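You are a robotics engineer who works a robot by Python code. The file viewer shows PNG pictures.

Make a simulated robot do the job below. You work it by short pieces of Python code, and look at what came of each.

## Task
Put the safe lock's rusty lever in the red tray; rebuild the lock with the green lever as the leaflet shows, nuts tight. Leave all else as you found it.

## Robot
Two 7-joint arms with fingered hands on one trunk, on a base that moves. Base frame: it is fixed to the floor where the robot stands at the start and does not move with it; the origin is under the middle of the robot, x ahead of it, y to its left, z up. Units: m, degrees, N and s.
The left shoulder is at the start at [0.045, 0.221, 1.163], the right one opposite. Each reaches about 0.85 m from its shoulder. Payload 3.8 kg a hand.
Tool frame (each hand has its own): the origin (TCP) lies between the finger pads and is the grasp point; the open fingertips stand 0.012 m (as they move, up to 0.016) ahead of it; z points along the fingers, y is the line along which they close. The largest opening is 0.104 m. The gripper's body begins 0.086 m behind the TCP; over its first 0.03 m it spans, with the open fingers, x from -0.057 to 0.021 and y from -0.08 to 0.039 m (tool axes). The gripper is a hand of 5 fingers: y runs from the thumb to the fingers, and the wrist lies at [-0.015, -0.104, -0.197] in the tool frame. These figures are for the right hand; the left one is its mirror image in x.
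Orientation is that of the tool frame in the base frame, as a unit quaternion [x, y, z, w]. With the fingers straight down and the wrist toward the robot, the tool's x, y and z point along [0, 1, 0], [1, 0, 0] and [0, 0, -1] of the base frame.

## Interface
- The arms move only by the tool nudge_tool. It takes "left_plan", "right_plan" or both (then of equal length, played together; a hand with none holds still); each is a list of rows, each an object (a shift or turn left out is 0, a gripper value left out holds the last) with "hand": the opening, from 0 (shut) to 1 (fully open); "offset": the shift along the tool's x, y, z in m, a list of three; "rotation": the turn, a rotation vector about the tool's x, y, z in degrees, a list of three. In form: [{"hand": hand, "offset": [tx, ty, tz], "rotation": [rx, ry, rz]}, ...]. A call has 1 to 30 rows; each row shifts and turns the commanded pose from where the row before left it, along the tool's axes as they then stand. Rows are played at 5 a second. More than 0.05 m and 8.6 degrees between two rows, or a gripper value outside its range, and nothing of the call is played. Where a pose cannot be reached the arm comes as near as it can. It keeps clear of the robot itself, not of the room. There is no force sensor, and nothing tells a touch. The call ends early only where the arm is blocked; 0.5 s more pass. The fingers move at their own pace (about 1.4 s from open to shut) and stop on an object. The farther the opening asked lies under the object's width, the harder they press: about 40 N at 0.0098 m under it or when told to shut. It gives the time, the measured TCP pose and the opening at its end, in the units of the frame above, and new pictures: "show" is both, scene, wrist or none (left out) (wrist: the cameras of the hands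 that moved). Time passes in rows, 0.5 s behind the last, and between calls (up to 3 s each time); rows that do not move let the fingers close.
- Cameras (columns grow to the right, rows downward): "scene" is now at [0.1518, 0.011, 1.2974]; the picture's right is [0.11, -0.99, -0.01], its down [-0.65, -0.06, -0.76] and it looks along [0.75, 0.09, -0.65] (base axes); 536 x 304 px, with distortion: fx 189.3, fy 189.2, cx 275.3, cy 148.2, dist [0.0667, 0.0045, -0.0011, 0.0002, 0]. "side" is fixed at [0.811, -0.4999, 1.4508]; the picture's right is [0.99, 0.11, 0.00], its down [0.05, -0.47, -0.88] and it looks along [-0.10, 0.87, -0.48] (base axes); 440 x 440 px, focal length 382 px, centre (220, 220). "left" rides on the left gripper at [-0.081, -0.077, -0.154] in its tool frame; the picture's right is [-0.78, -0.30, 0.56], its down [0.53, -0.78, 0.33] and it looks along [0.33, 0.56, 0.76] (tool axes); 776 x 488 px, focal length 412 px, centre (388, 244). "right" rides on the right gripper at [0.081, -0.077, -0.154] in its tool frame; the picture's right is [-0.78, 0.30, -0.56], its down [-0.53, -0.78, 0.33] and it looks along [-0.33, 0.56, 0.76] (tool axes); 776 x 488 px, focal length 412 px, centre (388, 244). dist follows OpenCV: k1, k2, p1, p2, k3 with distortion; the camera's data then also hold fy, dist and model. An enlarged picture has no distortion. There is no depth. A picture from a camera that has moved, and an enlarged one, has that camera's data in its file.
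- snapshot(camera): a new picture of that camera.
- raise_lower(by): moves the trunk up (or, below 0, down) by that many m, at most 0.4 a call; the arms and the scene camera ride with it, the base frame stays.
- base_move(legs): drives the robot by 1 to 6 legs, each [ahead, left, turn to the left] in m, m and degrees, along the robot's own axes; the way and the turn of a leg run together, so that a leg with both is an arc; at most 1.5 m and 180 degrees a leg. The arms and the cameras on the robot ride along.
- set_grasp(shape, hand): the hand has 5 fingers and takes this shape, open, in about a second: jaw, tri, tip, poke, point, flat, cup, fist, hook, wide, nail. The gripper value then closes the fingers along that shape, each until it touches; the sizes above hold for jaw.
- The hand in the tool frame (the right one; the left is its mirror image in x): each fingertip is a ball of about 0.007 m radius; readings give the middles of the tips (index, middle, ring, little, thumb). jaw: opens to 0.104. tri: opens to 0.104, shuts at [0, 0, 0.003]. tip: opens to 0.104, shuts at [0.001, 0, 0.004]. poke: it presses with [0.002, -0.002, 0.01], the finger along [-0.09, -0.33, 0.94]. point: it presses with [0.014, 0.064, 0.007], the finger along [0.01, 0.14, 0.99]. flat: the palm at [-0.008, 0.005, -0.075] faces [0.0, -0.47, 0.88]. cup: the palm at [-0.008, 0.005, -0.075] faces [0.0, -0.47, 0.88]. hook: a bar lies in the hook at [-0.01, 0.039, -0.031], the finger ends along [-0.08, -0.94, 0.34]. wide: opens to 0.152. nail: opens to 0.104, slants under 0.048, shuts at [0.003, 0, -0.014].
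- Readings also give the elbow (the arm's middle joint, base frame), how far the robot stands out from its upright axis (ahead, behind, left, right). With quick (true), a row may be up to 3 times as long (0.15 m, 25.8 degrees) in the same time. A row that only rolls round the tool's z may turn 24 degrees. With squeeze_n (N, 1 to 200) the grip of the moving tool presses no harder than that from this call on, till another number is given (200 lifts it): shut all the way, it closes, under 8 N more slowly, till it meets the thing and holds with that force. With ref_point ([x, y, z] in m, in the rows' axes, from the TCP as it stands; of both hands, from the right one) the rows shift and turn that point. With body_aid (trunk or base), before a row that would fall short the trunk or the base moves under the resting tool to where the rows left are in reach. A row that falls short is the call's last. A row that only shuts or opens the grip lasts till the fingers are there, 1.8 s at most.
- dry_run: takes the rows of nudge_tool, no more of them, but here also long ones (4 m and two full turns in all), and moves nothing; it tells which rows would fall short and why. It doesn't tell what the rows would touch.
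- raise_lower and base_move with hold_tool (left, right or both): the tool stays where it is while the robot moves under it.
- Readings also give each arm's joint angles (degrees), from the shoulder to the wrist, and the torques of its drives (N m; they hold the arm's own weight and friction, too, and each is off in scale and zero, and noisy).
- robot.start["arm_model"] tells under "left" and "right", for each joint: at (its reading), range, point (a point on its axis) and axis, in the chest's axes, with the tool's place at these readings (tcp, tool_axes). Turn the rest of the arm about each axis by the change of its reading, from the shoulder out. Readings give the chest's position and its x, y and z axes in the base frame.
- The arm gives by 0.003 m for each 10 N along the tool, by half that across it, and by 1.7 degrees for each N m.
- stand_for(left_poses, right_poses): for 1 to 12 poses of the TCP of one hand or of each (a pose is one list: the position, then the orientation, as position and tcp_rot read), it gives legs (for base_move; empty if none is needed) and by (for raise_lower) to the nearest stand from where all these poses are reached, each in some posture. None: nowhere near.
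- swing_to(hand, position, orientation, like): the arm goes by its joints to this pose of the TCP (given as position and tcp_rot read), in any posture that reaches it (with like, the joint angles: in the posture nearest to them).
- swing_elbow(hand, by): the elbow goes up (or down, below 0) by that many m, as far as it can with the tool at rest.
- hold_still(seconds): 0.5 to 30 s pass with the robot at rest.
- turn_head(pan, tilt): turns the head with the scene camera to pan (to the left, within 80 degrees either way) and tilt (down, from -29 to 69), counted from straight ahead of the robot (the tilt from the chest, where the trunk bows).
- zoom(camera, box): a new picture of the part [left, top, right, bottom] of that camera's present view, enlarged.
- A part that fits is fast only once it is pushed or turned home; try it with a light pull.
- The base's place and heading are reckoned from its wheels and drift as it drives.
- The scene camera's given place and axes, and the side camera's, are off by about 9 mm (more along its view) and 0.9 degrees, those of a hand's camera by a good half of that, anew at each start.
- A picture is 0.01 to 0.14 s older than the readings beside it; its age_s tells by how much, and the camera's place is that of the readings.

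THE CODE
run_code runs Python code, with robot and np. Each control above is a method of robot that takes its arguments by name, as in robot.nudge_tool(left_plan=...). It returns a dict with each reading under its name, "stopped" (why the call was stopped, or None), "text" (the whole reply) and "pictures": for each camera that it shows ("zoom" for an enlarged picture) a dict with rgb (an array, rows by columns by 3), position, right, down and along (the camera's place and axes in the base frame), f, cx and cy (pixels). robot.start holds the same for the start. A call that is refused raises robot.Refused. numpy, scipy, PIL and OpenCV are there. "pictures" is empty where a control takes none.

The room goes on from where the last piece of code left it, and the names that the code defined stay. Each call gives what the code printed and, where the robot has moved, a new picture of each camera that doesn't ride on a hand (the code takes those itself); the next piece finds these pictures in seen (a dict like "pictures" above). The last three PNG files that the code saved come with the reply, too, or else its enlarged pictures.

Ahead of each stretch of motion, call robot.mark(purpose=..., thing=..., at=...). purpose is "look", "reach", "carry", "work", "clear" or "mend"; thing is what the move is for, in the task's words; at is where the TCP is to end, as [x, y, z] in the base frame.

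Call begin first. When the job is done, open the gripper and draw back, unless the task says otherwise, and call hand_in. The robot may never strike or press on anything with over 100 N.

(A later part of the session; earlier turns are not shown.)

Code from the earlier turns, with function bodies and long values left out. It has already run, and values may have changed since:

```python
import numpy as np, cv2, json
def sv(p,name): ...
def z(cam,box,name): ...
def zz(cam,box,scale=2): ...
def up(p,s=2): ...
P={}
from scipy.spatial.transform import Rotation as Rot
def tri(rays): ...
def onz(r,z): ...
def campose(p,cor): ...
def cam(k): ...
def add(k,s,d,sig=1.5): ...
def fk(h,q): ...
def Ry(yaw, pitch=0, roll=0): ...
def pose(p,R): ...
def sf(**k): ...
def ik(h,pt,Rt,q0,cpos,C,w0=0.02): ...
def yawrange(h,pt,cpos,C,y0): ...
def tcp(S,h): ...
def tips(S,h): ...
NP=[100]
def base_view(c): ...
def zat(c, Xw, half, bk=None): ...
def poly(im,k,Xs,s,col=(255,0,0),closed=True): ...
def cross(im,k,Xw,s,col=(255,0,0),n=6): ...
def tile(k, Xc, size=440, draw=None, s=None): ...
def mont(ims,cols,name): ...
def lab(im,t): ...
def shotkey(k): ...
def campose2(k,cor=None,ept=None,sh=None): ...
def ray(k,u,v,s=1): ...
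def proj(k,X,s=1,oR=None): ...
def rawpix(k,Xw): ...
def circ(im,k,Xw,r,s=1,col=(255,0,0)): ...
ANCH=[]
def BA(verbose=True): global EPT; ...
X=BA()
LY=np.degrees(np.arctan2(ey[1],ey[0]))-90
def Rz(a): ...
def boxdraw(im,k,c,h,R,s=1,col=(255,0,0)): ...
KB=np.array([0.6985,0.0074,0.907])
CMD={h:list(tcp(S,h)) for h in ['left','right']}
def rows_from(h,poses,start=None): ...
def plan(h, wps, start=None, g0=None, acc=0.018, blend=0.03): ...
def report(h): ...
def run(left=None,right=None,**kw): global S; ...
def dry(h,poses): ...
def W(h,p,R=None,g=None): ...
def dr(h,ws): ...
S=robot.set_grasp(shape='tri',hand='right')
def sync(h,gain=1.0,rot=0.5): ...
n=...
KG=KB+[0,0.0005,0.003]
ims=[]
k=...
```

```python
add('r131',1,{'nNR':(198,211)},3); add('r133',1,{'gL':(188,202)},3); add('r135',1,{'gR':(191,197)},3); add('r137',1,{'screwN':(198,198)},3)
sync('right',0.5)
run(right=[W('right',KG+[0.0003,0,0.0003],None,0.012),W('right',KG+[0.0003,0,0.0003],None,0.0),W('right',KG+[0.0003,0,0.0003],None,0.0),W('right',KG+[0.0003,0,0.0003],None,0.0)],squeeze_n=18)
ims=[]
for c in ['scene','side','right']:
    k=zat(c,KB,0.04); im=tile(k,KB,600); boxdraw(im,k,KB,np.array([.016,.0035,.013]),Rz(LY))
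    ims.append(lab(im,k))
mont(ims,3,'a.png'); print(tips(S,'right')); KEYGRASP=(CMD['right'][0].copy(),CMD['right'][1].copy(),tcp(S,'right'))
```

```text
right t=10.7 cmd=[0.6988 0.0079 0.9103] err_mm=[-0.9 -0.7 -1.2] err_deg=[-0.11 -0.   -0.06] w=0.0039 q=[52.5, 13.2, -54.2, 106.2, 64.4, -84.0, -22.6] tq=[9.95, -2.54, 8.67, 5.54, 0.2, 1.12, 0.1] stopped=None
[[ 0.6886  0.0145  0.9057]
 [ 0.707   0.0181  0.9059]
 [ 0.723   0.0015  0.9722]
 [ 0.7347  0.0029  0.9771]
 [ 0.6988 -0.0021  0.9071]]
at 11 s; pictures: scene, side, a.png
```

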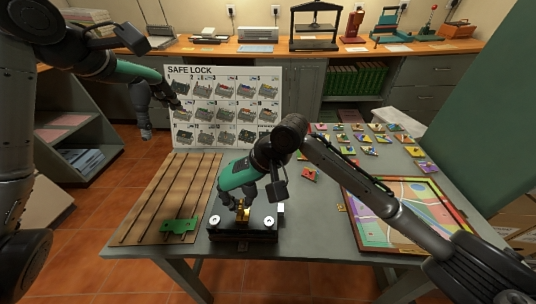

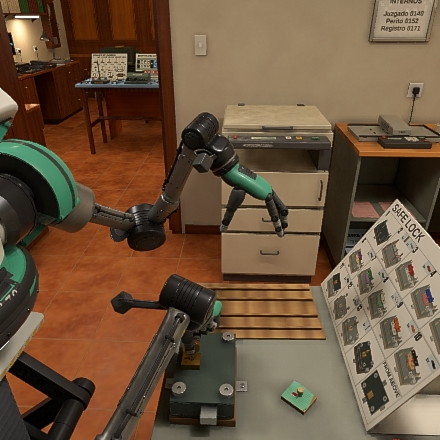

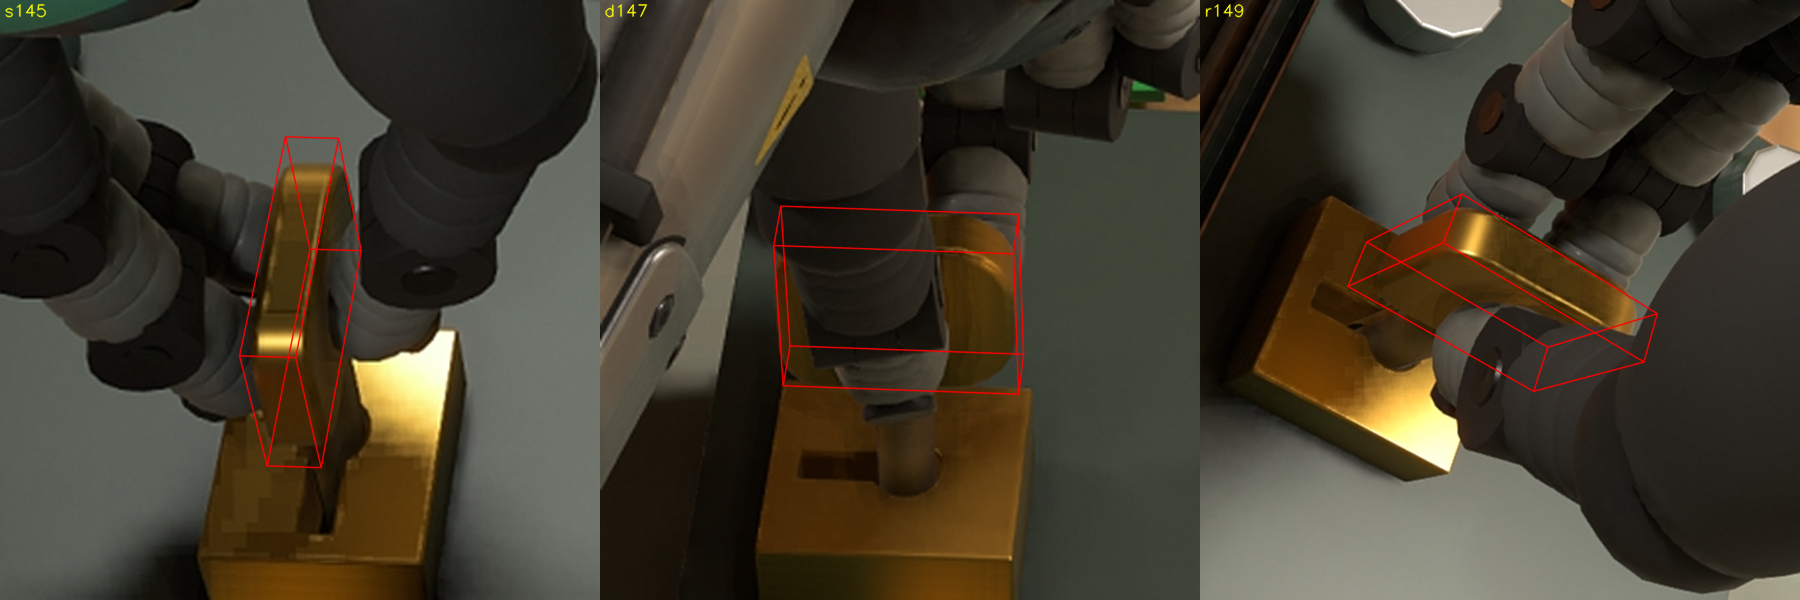

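```python
robot.mark(purpose='work',thing='key',at=[0.6988,0.0084,0.935])
KP=CMD['right'][0]+[0,0.0005,0]; KR=Rz(-2.5)@CMD['right'][1]
run(right=plan('right',[(KP+[0,0,.002],KR,None,0.006),(KP+[0,0,.026],KR,None,0.006)],blend=0.001))
ims=[]
for c in ['scene','side','right']:
    k=zat(c,KB+[0,0,-0.005],0.05); im=tile(k,KB,600); boxdraw(im,k,KB+[0,0,.026],np.array([.016,.0035,.013]),Rz(LY))
    ims.append(lab(im,k))
mont(ims,3,'a.png')
```

```text
right t=12.4 cmd=[0.6988 0.0084 0.9363] err_mm=[ 0.4 -0.9 -0.2] err_deg=[-0.12  0.11  0.15] w=0.0036 q=[54.6, 12.3, -52.8, 107.6, 64.6, -86.3, -18.2] tq=[9.85, -3.32, 8.86, 4.81, 0.21, 1.13, 0.14] stopped=None
at 12 s; pictures: scene, side, a.png
```

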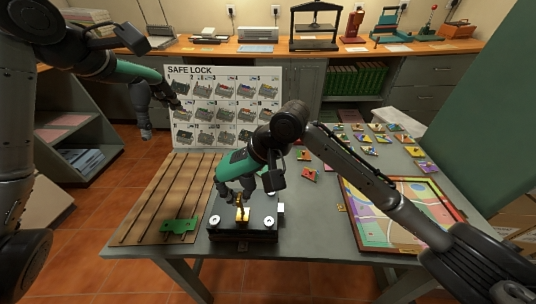

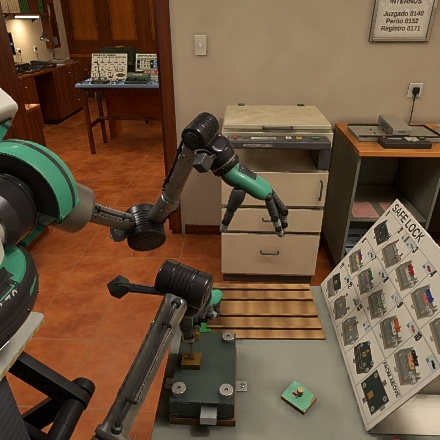

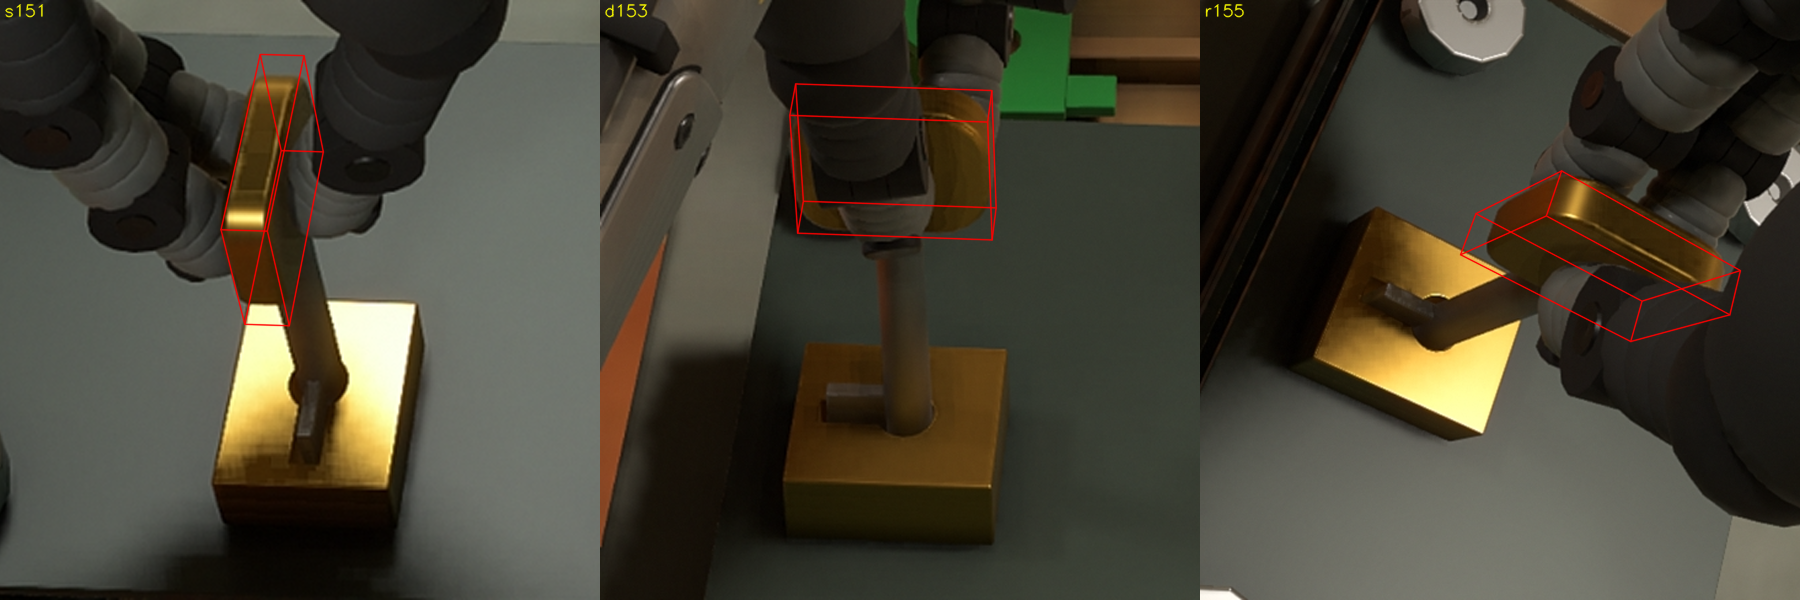

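```python
KEYREF={'pose':tcp(S,'right'),'cmd':(CMD['right'][0].copy(),CMD['right'][1].copy()),'pics':['s151','d153','r155']}
PARK=np.array([0.62,-0.36,1.0])
robot.mark(purpose='carry',thing='key',at=PARK.tolist())
pr=plan('right',[(KP+[0,0,.06],KR,None,0.012),(KP+[0,0,.095],KR,None,0.03),(PARK,KR,None)])
run(right=pr)
robot.mark(purpose='reach',thing='far left nut',at=(X['nFL']).tolist())
S=robot.set_grasp(shape='tri',hand='left'); sync('left',1.0)
n=X['nFL']
pl=plan('left',[([0.78,0.12,0.98],Ry(-85),0.07),(n+[0,0,.03],Ry(-170),0.042)])
dr('left',pl[:30])
run(left=pl)
print(S['left_fingertips'],S['chest position'])
k=base_view('left'); sv(P[k],'b.png'); print(k)
ims=[]
for c in ['scene','side','left']:
    k=zat(c,n+[0,0,.01],0.04); im=tile(k,n,600); cross(im,k,n,1)
    for T in tips(S,'left')[[0,1,4]]: circ(im,k,T,.007,1,(0,255,255))
    ims.append(lab(im,k))
mont(ims,3,'a.png')
```

```text
right t=15.7 cmd=[ 0.62 -0.36  1.  ] err_mm=[-1.6 -1.9 -0.7] err_deg=[ 0.57  0.   -0.08] w=0.0028 q=[-2.7, 62.4, 27.8, 132.4, 111.6, -98.1, -50.1] tq=[4.89, 10.51, 8.08, 1.27, 0.79, 0.78, 0.14] stopped=None
   every row is in reach
left t=21.7 cmd=[0.762  0.0761 0.9032] err_mm=[-0.7 -1.1 -0.6] err_deg=[ 0.07  0.09 -0.02] w=0.0416 q=[79.9, 38.9, -75.5, 83.6, 107.8, -112.9, -119.9] tq=[15.61, 1.37, 8.96, 1.01, 0.58, -0.23, 0.21] stopped=None
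[[-0.0097, 0.0286, 0.0038], [0.0092, 0.0278, 0.0036], [0.0256, -0.0068, -0.055], [0.0366, -0.0079, -0.0622], [0.0002, -0.029, 0.0028]] [0.3308, -0.099, 1.1661]
l156
at 22 s; pictures: scene, side, b.png, a.png
```

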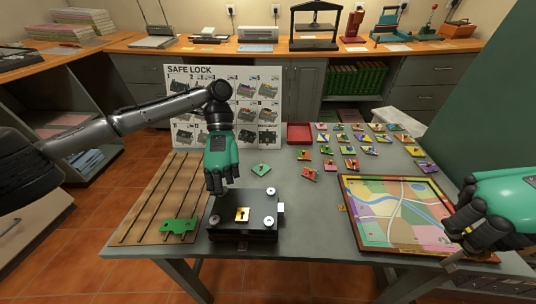

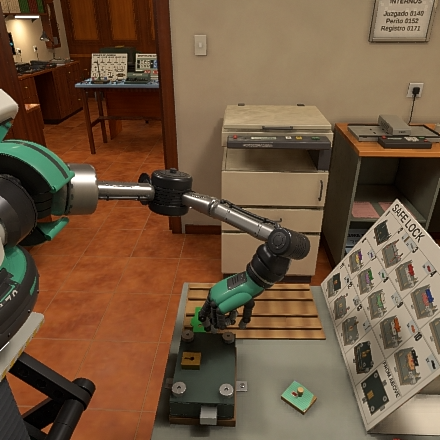

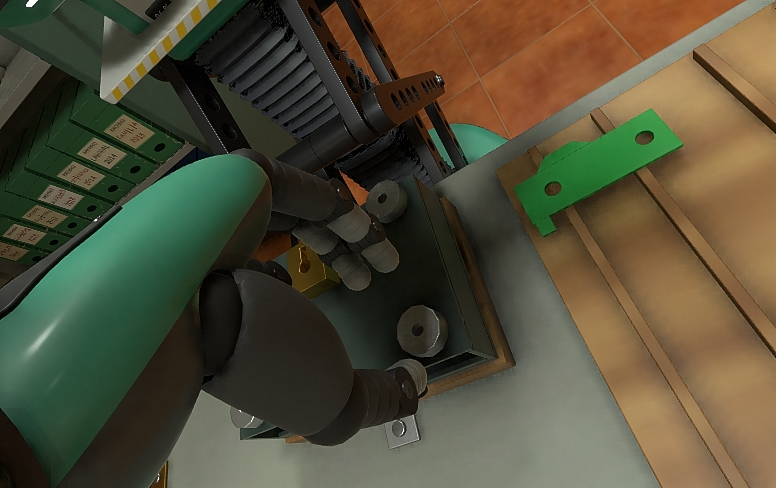

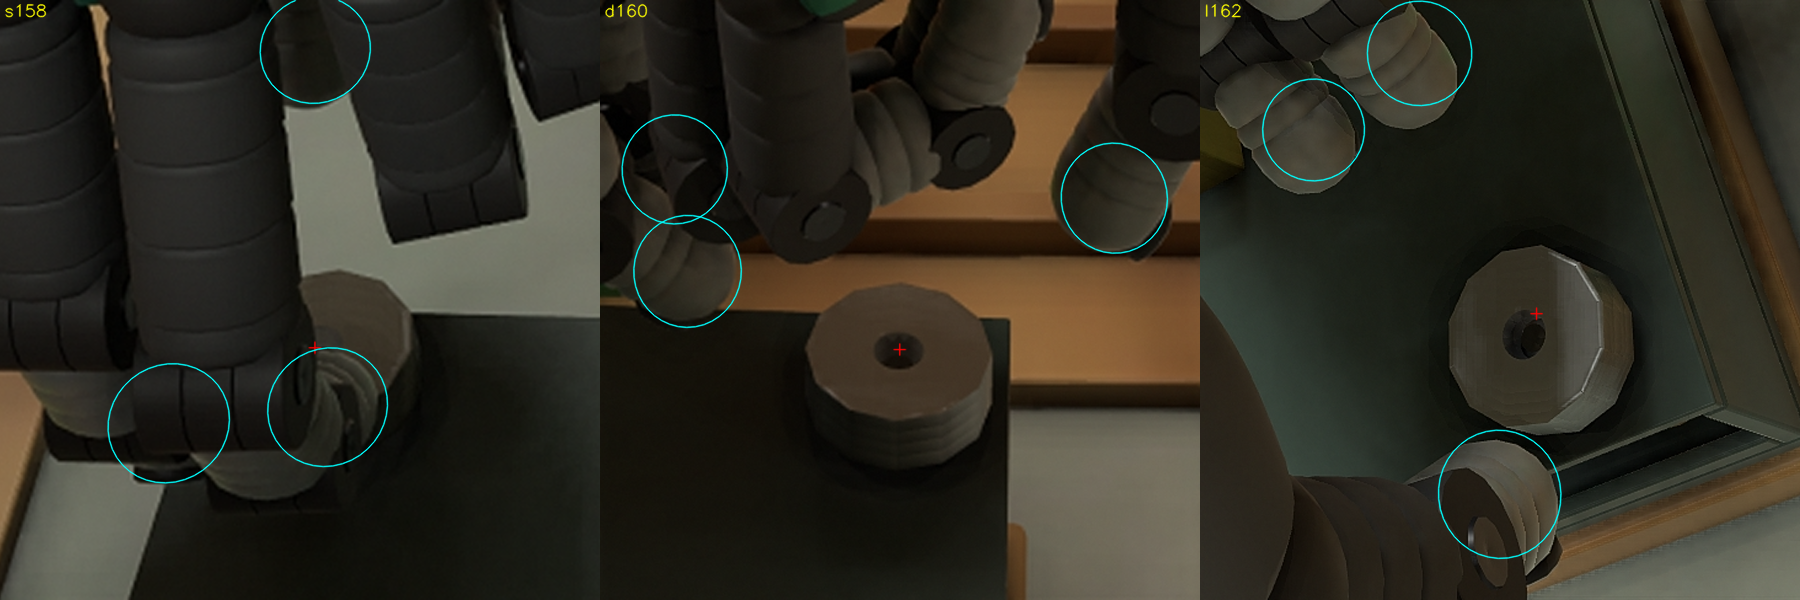

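```python
def tiles(c,names,half=0.015,size=400,cols=4,fn='a.png',Xd=None):
    Xd=Xd or X; bk=base_view(c); ims=[]
    for n in names:
        k=zat(c,Xd[n],half,bk); im=tile(k,Xd[n],size); cross(im,k,Xd[n],1,n=4); ims.append(lab(im,k+' '+n+' '+str(np.round(proj(k,Xd[n])).astype(int))))
    mont(ims,cols,fn)
tiles('left',['nFL','nNL','gL','gR','brFL','covFL','bdNR','covFR'])
k=zat('right',tcp(S,'right')[0]+[0,0,-.04],0.07); im=tile(k,None,600); k2=zat('scene',tcp(S,'right')[0]+[0,0,-.04],0.07); im2=tile(k2,None,600); mont([lab(im,k),lab(im2,k2)],2,'b.png')
```

```text
at 22 s; pictures: a.png, b.png
```

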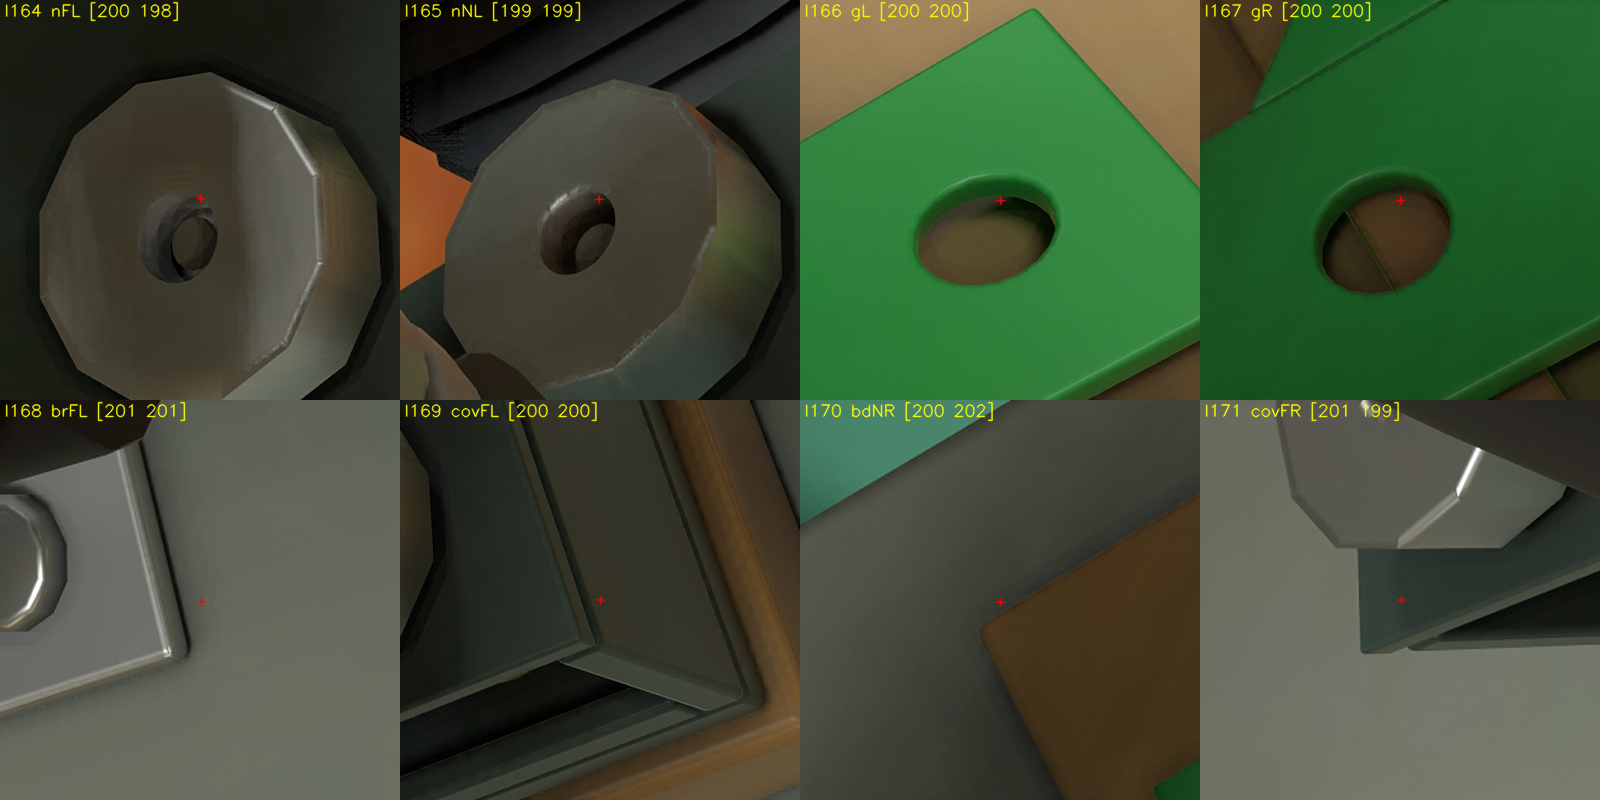

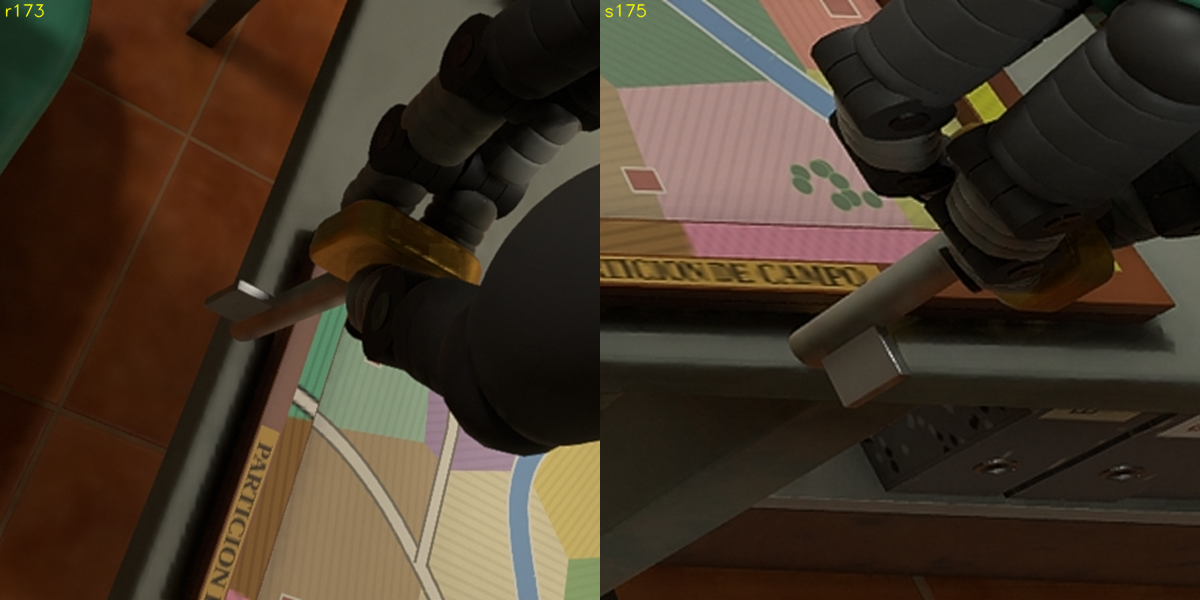

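```python
for k,n,uv in [('l164','nFL',(178,238)),('l165','nNL',(177,230)),('l166','gL',(186,229)),('l167','gR',(184,231)),('l168','brFL',(170,256)),('l169','covFL',(183,242)),('l170','bdNR',(182,229)),('l171','covFR',(161,253))]: add(k,1,{n:uv},3)
TL=tips(S,'left')
ANCH+=[('l162',TL[0].copy(),209,80,1,8),('l162',TL[1].copy(),108,146,1,8),('l162',TL[4].copy(),298,499,1,12),('d160',TL[4].copy(),508,196,1,8),('d160',TL[1].copy(),84,268,1,8)]
add('d160',1,{'nFL':(299,351)},2)
X=BA()
```

```text
scene [ 7.6722  9.195  -8.6184] [-0.0547  0.4666 -0.2033] +- [1.2256 1.1406 0.9992]
side [ 1.4649 -2.3172 -4.3969] [ 0.2259 -0.2423  0.1169] +- [2.0701 1.4971 1.6257]
left [-0.7253  1.612   4.2659] [-0.0113  0.6424  0.2112] +- [0.7224 0.8182 0.7026]
right [5.6838 2.0458 3.3145] [-0.3076  0.0937  0.4785] +- [0.9038 0.9767 0.7556]
ept [-0.2645  0.5925 -1.1339] cost 60.23926986200653
baseNLb [0.6598 0.0898 0.8021] [0.6 0.4 0.8] []
baseNRb [ 0.6713 -0.0806  0.8022] [0.5 0.5 0.8] []
bdFL [0.9592 0.357  0.8056] [1.  1.  0.8] []
bdFR [0.9776 0.1585 0.8056] [0.8 0.7 0.8] []
bdNL [0.631  0.3237 0.8056] [0.8 0.8 0.8] []
bdNR [0.6502 0.1259 0.8055] [0.5 0.4 0.8] []
boltTF [ 0.7567 -0.0886  0.8444] [0.6 0.5 0.8] [('d1', [-3.8, 2.5])]
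boltTN [ 0.7295 -0.0904  0.8447] [0.5 0.4 0.7] []
brFL [0.8054 0.0254 0.8032] [0.4 0.4 0.7] []
brFR [0.8068 0.0025 0.8031] [0.5 0.5 0.7] []
brNL [0.6423 0.015  0.8031] [0.5 0.4 0.7] []
brNR [ 0.6439 -0.008   0.8031] [0.4 0.4 0.7] []
covFL [0.7761 0.0949 0.8613] [0.4 0.3 0.6] []
covFR [ 0.7868 -0.0702  0.8613] [0.4 0.4 0.6] []
covNL [0.6626 0.0875 0.8613] [0.5 0.4 0.7] []
covNR [ 0.6735 -0.0773  0.8613] [0.5 0.4 0.7] []
escFR [ 0.7157 -0.0068  0.8758] [0.5 0.5 0.7] []
escNL [0.679  0.0203 0.8758] [0.4 0.4 0.7] [('s1', [3.0, 1.0]), ('d1', [0.7, -3.5])]
escNR [ 0.6811 -0.0089  0.8758] [0.4 0.4 0.7] []
gL [0.6838 0.2097 0.8176] [0.5 0.4 0.7] []
gR [0.6891 0.156  0.8176] [0.5 0.4 0.7] []
knob [ 0.9075 -0.0012  0.8272] [0.6 0.5 0.8] []
nFL [0.7625 0.0754 0.8739] [0.4 0.3 0.6] []
nFR [ 0.7706 -0.0523  0.8739] [0.5 0.4 0.6] []
nNL [0.6787 0.0699 0.8739] [0.4 0.3 0.6] []
nNR [ 0.687  -0.0576  0.8739] [0.4 0.4 0.6] []
pF [ 0.9399 -0.002   0.8098] [0.7 0.6 0.8] []
pL [0.9016 0.0338 0.8097] [0.6 0.5 0.8] []
pN [ 0.8722 -0.0059  0.8097] [0.6 0.5 0.8] [('d2', [0.8, -3.0])]
pR [ 0.9131 -0.0359  0.8099] [0.7 0.6 0.8] []
screwF [0.7968 0.0132 0.8066] [0.5 0.5 0.9] []
screwN [0.6529 0.0041 0.8066] [0.4 0.4 0.7] []
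[('s102', [1.0, 4.0]), ('d104', [-5.0, -4.0]), ('l106', [-3.0, 4.0]), ('s108', [-10.0, 6.0]), ('d110', [-0.0, -6.0]), ('l112', [-5.0, 14.0]), ('s114', [5.0, -1.0]), ('r116', [5.0, -2.0]), ('r118', [-7.0, 9.0]), ('l162', [3.0, -12.0]), ('l162', [-3.0, -1.0]), ('l162', [-5.0, 16.0]), ('d160', [2.0, 0.0]), ('d160', [-1.0, 3.0])]
at 22 s; pictures: none, as the robot has not moved
```

```python
sync('left',0.6)
n=X['nFL'].copy(); ZN=0.8738
run(left=plan('left',[([n[0],n[1],ZN],Ry(-170),0.036,0.012)]))
def look(h,Xc,half=0.03,cams=None,size=600,draw=None,fn='a.png',tipc=True):
    ims=[];ks=[]
    for c in cams or ['scene','side',h]:
        k=zat(c,Xc,half); im=tile(k,Xc,size)
        if tipc:
            for T in tips(S,h)[[0,1,4]]: circ(im,k,T,.007,1,(0,255,255))
        if draw: draw(im,k)
        ims.append(lab(im,k)); ks.append(k)
    if fn: mont(ims,len(ims),fn)
    return ims
look('left',n,0.04,draw=lambda im,k:cross(im,k,n)); print(tips(S,'left'))
```

```text
left t=22.8 cmd=[0.7625 0.0754 0.8738] err_mm=[-0.3 -0.1  0.5] err_deg=[0.07 0.09 0.14] w=0.034 q=[81.6, 38.9, -82.7, 82.0, 108.8, -107.7, -123.2] tq=[15.33, 1.74, 8.64, 0.88, 0.53, -0.17, 0.14] stopped=None
Traceback (most recent call last):
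  File "code26", line 15, in <module>
    look('left',n,0.04,draw=lambda im,k:cross(im,k,n)); print(tips(S,'left'))
    ~~~~^^^^^^^^^^^^^^^^^^^^^^^^^^^^^^^^^^^^^^^^^^^^^^
  File "code26", line 11, in look
    if draw: draw(im,k)
             ~~~~^^^^^^
  File "code26", line 15, in <lambda>
    look('left',n,0.04,draw=lambda im,k:cross(im,k,n)); print(tips(S,'left'))
                                        ~~~~~^^^^^^^^
TypeError: cross() missing 1 required positional argument: 's'
at 23 s; pictures: scene, side, 149_zoom.png
```

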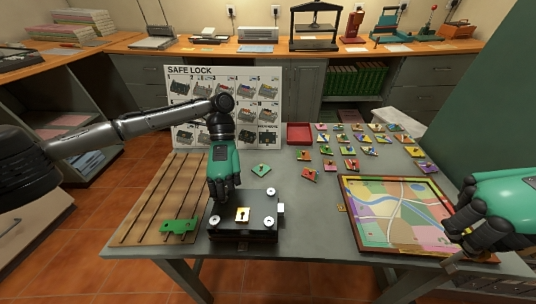

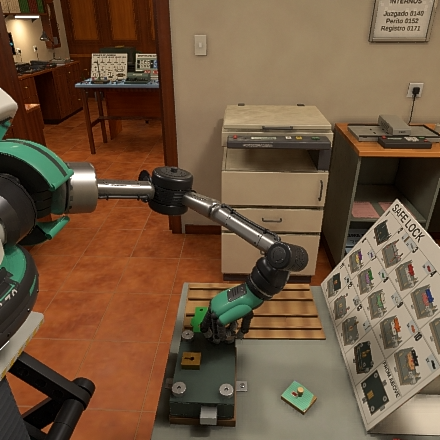

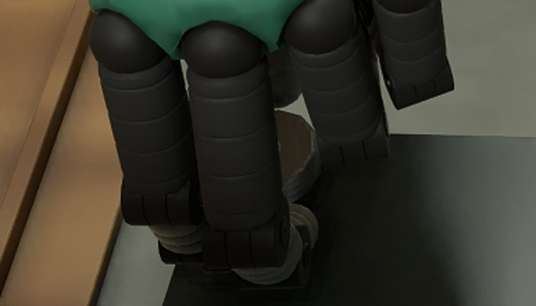

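```python
def cross(im,k,Xw,s=1,col=(255,0,0),n=6):
    u,v=np.round(proj(k,Xw,s)*16).astype(int); n*=16
    cv2.line(im,(u-n,v),(u+n,v),col,1,cv2.LINE_AA,4); cv2.line(im,(u,v-n),(u,v+n),col,1,cv2.LINE_AA,4)
look('left',n,0.04,draw=lambda im,k:cross(im,k,n)); print(tips(S,'left'))
```

```text
[[0.7372 0.0789 0.8693]
 [0.7406 0.0618 0.8703]
 [0.7735 0.0512 0.9293]
 [0.7765 0.0406 0.9364]
 [0.7866 0.0801 0.8728]]
at 23 s; pictures: a.png
```

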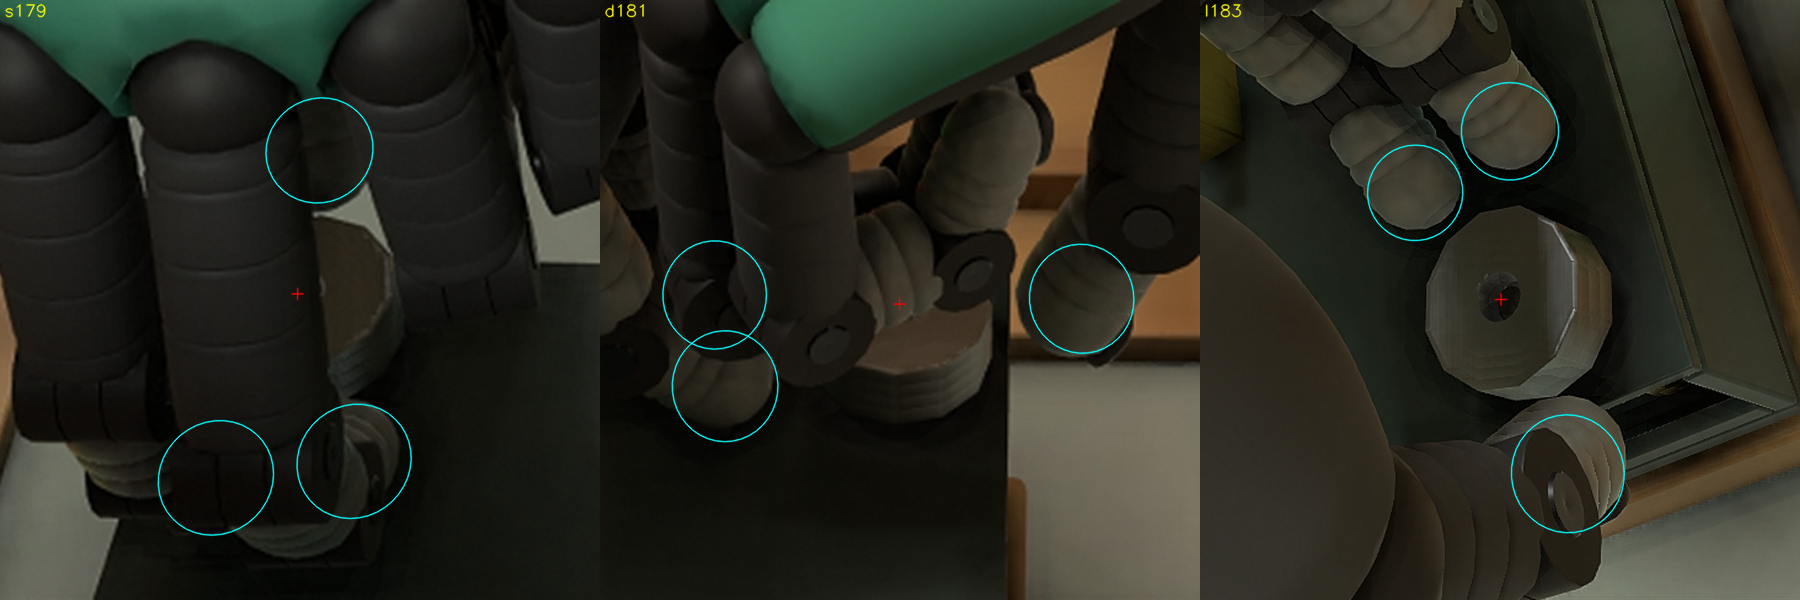

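```python
robot.mark(purpose='work',thing='far left nut',at=[float(n[0]),float(n[1]),0.873])
ZN=0.8728; c=np.array([n[0],n[1],ZN])
run(left=[W('left',c,None,0.03),W('left',c,None,0.0)],squeeze_n=30)
print(S['left_fingertips'])
i1=look('left',n,0.03,cams=['side','left'],size=500,fn=None,tipc=False)
def turn(h,c0,y0,y1,step=12,dz=0):
    N=int(np.ceil(abs(y1-y0)/step))+1
    w=np.ones(N); w[0]=.5; w[-1]=.5; f=np.cumsum(w)/w.sum()
    return [(np.array(c0,float)+[0,0,dz*a],Ry(y0+(y1-y0)*a),None) for a in f]
run(left=turn('left',c,-170,-125,step=8))
i2=look('left',n,0.03,cams=['side','left'],size=500,fn=None,tipc=False)
mont(i1+i2,2,'a.png'); print(S['left_fingertips'])
```

```text
left t=25.0 cmd=[0.7625 0.0754 0.8728] err_mm=[-1.2 -0.7 -0.7] err_deg=[0.06 0.25 0.14] w=0.0059 q=[81.4, 38.7, -82.7, 81.8, 108.7, -107.7, -123.2] tq=[16.27, 1.04, 9.09, 1.31, 1.19, -0.01, 0.14] stopped=None
[[-0.0126, 0.0031, 0.0027], [0.01, 0.0082, 0.0027], [0.0245, -0.0072, -0.0617], [0.0357, -0.0077, -0.0687], [0.0012, -0.0128, 0.0012]]
left t=27.3 cmd=[0.7625 0.0754 0.8728] err_mm=[0.7 5.  6.5] err_deg=[ 0.66 -0.57 -0.02] w=0.0 q=[77.0, 52.8, -77.4, 92.3, 114.1, -85.4, -88.8] tq=[8.61, -1.73, 4.63, 3.14, 1.58, 1.57, -0.12] stopped=None
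[[-0.0099, 0.0013, 0.004], [0.0083, 0.0146, 0.009], [0.0252, -0.0042, -0.0662], [0.0358, -0.0057, -0.0702], [-0.0002, -0.0059, 0.0001]]
at 28 s; pictures: scene, side, a.png
```

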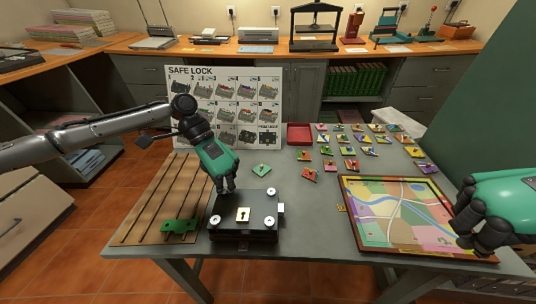

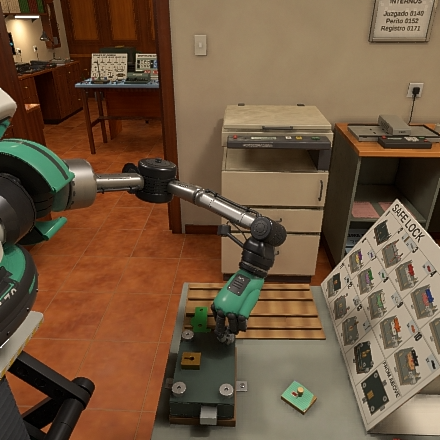

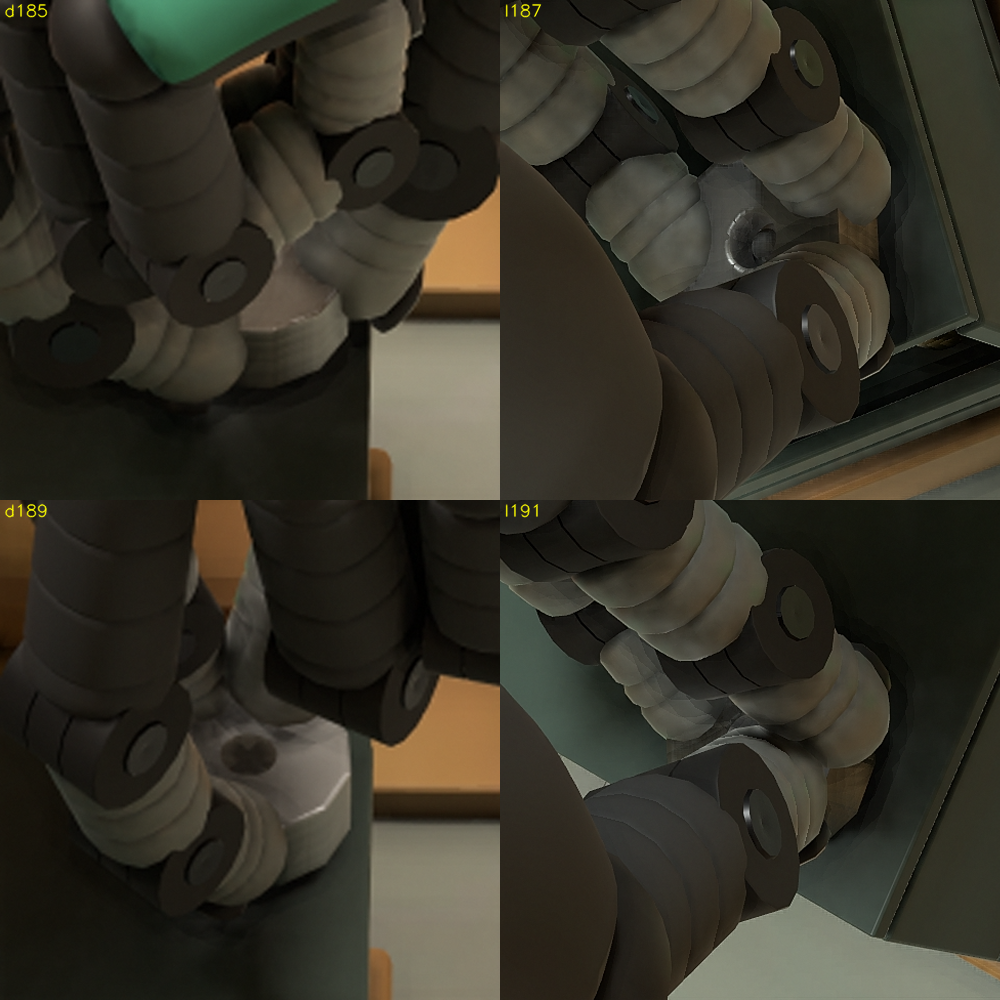

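```python
Sbad=S
robot.mark(purpose='mend',thing='far left nut',at=[float(n[0]),float(n[1]),0.874])
run(left=[W('left',c+[0,0,.001],None,0.038)])
print(S['left_fingertips'])
def cyl(im,k,top,r,h,col=(255,0,0),N=36,ph=0):
    t=np.linspace(0,2*np.pi,N,endpoint=False)+np.radians(ph); ring=np.column_stack([r*np.cos(t),r*np.sin(t),0*t])
    poly(im,k,top+ring,1,col); poly(im,k,top+ring-[0,0,h],1,col)
ims=[]
p0=np.array([0.7625-.0012,0.0754-.0007,0.8728-.0007]); T0=p0+np.array([[-0.0126, 0.0031, 0.0027], [0.01, 0.0082, 0.0027],[0.0012, -0.0128, 0.0012]])@Ry(-170).T
for k,T in [('d185',T0),('l187',T0),('d189',tips(Sbad,'left')[[0,1,4]]),('l191',tips(Sbad,'left')[[0,1,4]])]:
    im=np.clip(P[k]['rgb'].astype(float)*1.6,0,255).astype(np.uint8); cyl(im,k,n,.0125,.0126)
    for t_ in T: circ(im,k,t_,.007,1,(0,255,255))
    ims.append(im)
ims+=look('left',n,0.03,cams=['side','left'],size=500,fn=None,draw=lambda im,k:cyl(im,k,n,.0125,.0126))
mont([ims[i] for i in (0,2,4,1,3,5)],3,'a.png')
```

```text
left t=28.9 cmd=[0.7625 0.0754 0.8738] err_mm=[-0.8  0.4  0.5] err_deg=[0.03 0.11 0.34] w=0.0414 q=[76.3, 52.5, -77.5, 92.0, 114.5, -84.7, -88.9] tq=[13.83, 2.66, 9.42, 1.03, 0.84, 0.15, 0.16] stopped=None
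[[-0.0085, 0.0254, 0.0037], [0.0089, 0.0252, 0.004], [0.0248, -0.0064, -0.0546], [0.0357, -0.0078, -0.0618], [-0.0001, -0.0287, 0.003]]
at 29 s; pictures: scene, side, a.png
```

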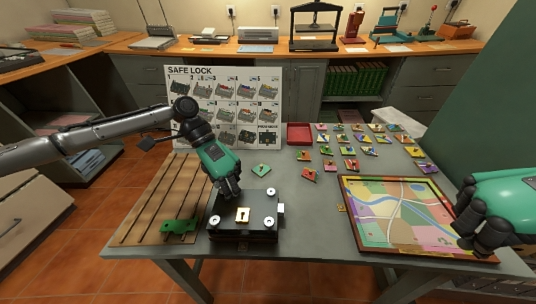

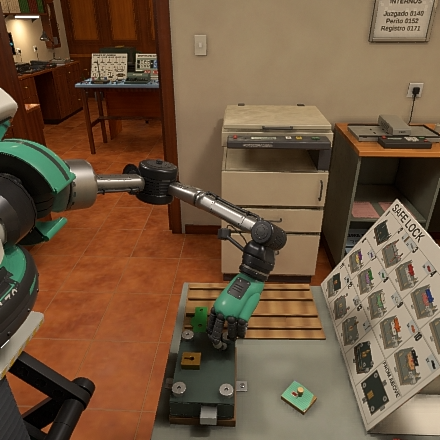

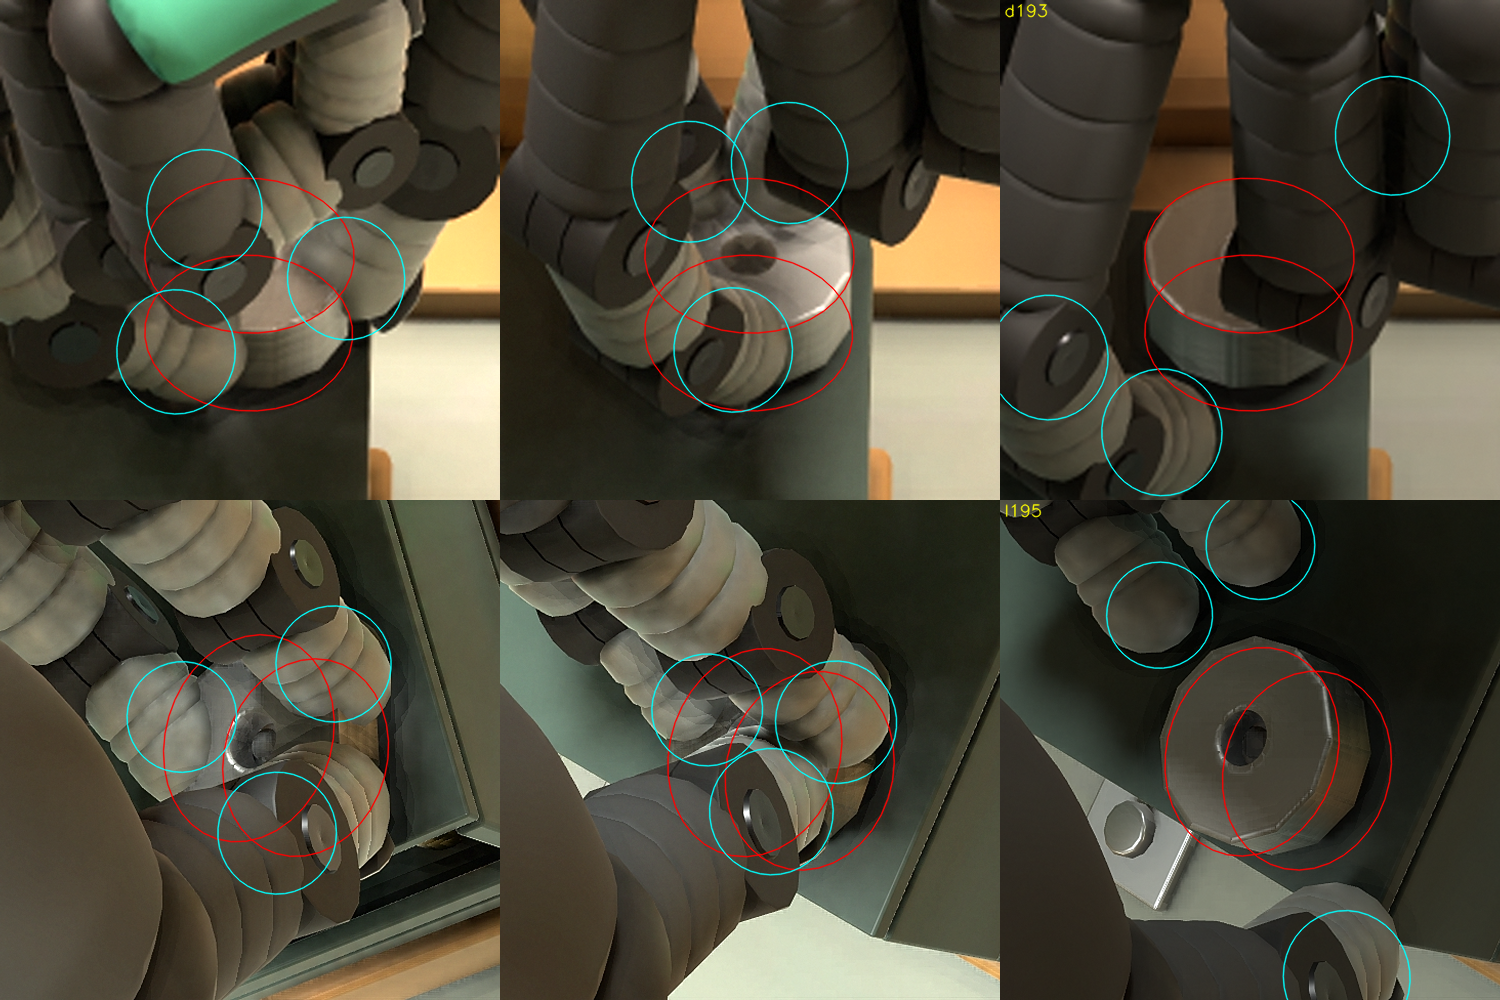

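```python
from scipy.ndimage import gaussian_filter, map_coordinates
from scipy.optimize import minimize
def grads(k,sig=1.5):
    im=P[k]['rgb'].astype(float); im=np.log(im+12)
    gx=np.stack([gaussian_filter(im[...,c],sig,order=(0,1)) for c in range(3)]); gy=np.stack([gaussian_filter(im[...,c],sig,order=(1,0)) for c in range(3)])
    return gx,gy
def edgescore(k,G,A,B,oR,m=8):
    a=proj(k,A,1,oR); b=proj(k,B,1,oR); t=np.linspace(.08,.92,m)[None,:,None]
    q=a[:,None]*(1-t)+b[:,None]*t; d=b-a; d/=np.linalg.norm(d,axis=1)[:,None]+1e-9
    co=[q[...,1].ravel(),q[...,0].ravel()]; nx=np.repeat(-d[:,1],m); ny=np.repeat(d[:,0],m)
    g=np.sqrt(sum((map_coordinates(G[0][c],co,order=1)*nx+map_coordinates(G[1][c],co,order=1)*ny)**2 for c in range(3)))
    return np.mean(np.sqrt(g))
def nutfit(k,c,r=0.0126,rng=0.002,show=True):
    G=grads(k); oR=campose2(k)
    def V(x,r_):
        t=np.radians(x[2]+30*np.arange(13)); return np.column_stack([c[0]+x[0]/1000+r_*np.cos(t),c[1]+x[1]/1000+r_*np.sin(t),c[2]+0*t])
    def f(x):
        v=V(x,r); return -edgescore(k,G,v[:-1],v[1:],oR)
    g=np.arange(-rng*1000,rng*1000+.01,.4)
    cand=sorted([(f([a,b,p]),a,b,p) for a in g for b in g for p in (0,10,20)])[:6]
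    best=min((minimize(f,c_[1:],method='Nelder-Mead',options={'xatol':.02,'fatol':1e-5,'initial_simplex':np.array(c_[1:])+np.vstack([np.zeros(3),np.diag([.2,.2,5])])}) for c_ in cand),key=lambda s:s.fun)
    im=np.clip(P[k]['rgb'].astype(float)*1.3,0,255).astype(np.uint8)
    for v in V(best.x,r)[:-1]: cross(im,k,v,1,n=3)
    return np.array([best.x[0],best.x[1],best.x[2]%30]),-best.fun,lab(im,k)
ims=[]
for k in ['l162','l183','l195','d160','d189','d193']:
    x,sc,im=nutfit(k,n); print(k,x,sc); ims.append(cv2.resize(im,(500,500)))
mont(ims,3,'a.png')
```

```text
l162 [-0.1141 -0.1182  3.5073] 0.5450678521904432
l183 [-0.5184 -0.2281  4.1041] 0.5992059025298008
l195 [-0.7922 -1.5649 26.5771] 0.5182743248105145
d160 [-0.0941 -0.1501  3.1932] 0.4288426647931341
d189 [-0.1987 -0.0351 22.0208] 0.2258293994809296
d193 [-0.0534 -0.0785 25.272 ] 0.2973291922327686
at 29 s; pictures: a.png
```

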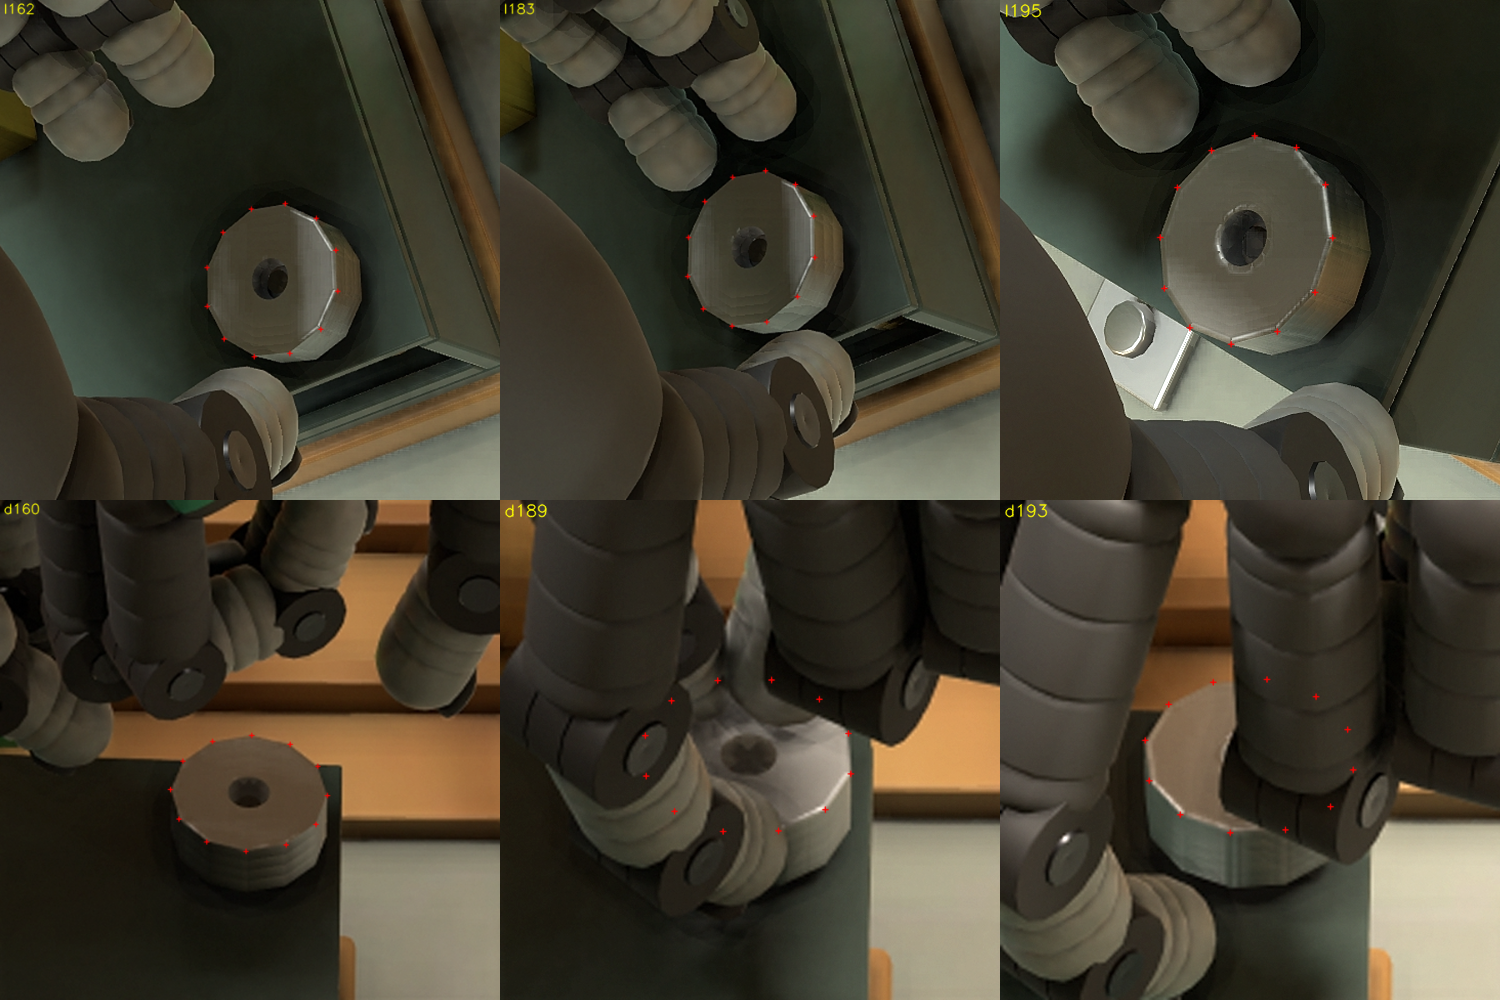

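```python
robot.mark(purpose='work',thing='far left nut',at=[float(n[0]),float(n[1]),0.8725])
c=np.array([n[0]+.0003,n[1],0.8724])
run(left=[W('left',c,None,0.03),W('left',c,None,0.0)],squeeze_n=9)
print(S['left_fingertips'])
def rad(h,n):
    T=tips(S,h)[[0,1,4]]; print('radii',np.round(np.linalg.norm((T-n)[:,:2],axis=1)*1000,1),'z rel top',np.round((T[:,2]-n[2])*1000,1))
rad('left',n)
i1=look('left',n,0.03,cams=['side','left'],size=500,fn=None,tipc=False); k='l%d'%NP[0]
x,sc,im=nutfit(k,n); print(x,sc)
mont(i1+[im],3,'a.png')
```

```text
left t=30.8 cmd=[0.7628 0.0754 0.8724] err_mm=[-0.7 -0.1  2.2] err_deg=[0.   0.   0.31] w=0.0069 q=[76.4, 52.4, -77.5, 91.9, 114.6, -84.7, -88.9] tq=[12.48, 2.53, 7.34, 0.64, 0.05, -0.01, 0.14] stopped=None
[[-0.01, 0.0096, 0.0053], [0.0089, 0.01, 0.0048], [0.0248, -0.0064, -0.0546], [0.0372, -0.0081, -0.0622], [-0.0002, -0.0159, 0.0028]]
radii [14.3 13.4 15.6] z rel top [-4.6 -4.1 -2.1]
[-0.9711 -1.1413  0.5114] 0.2553915413680579
at 31 s; pictures: scene, side, a.png
```

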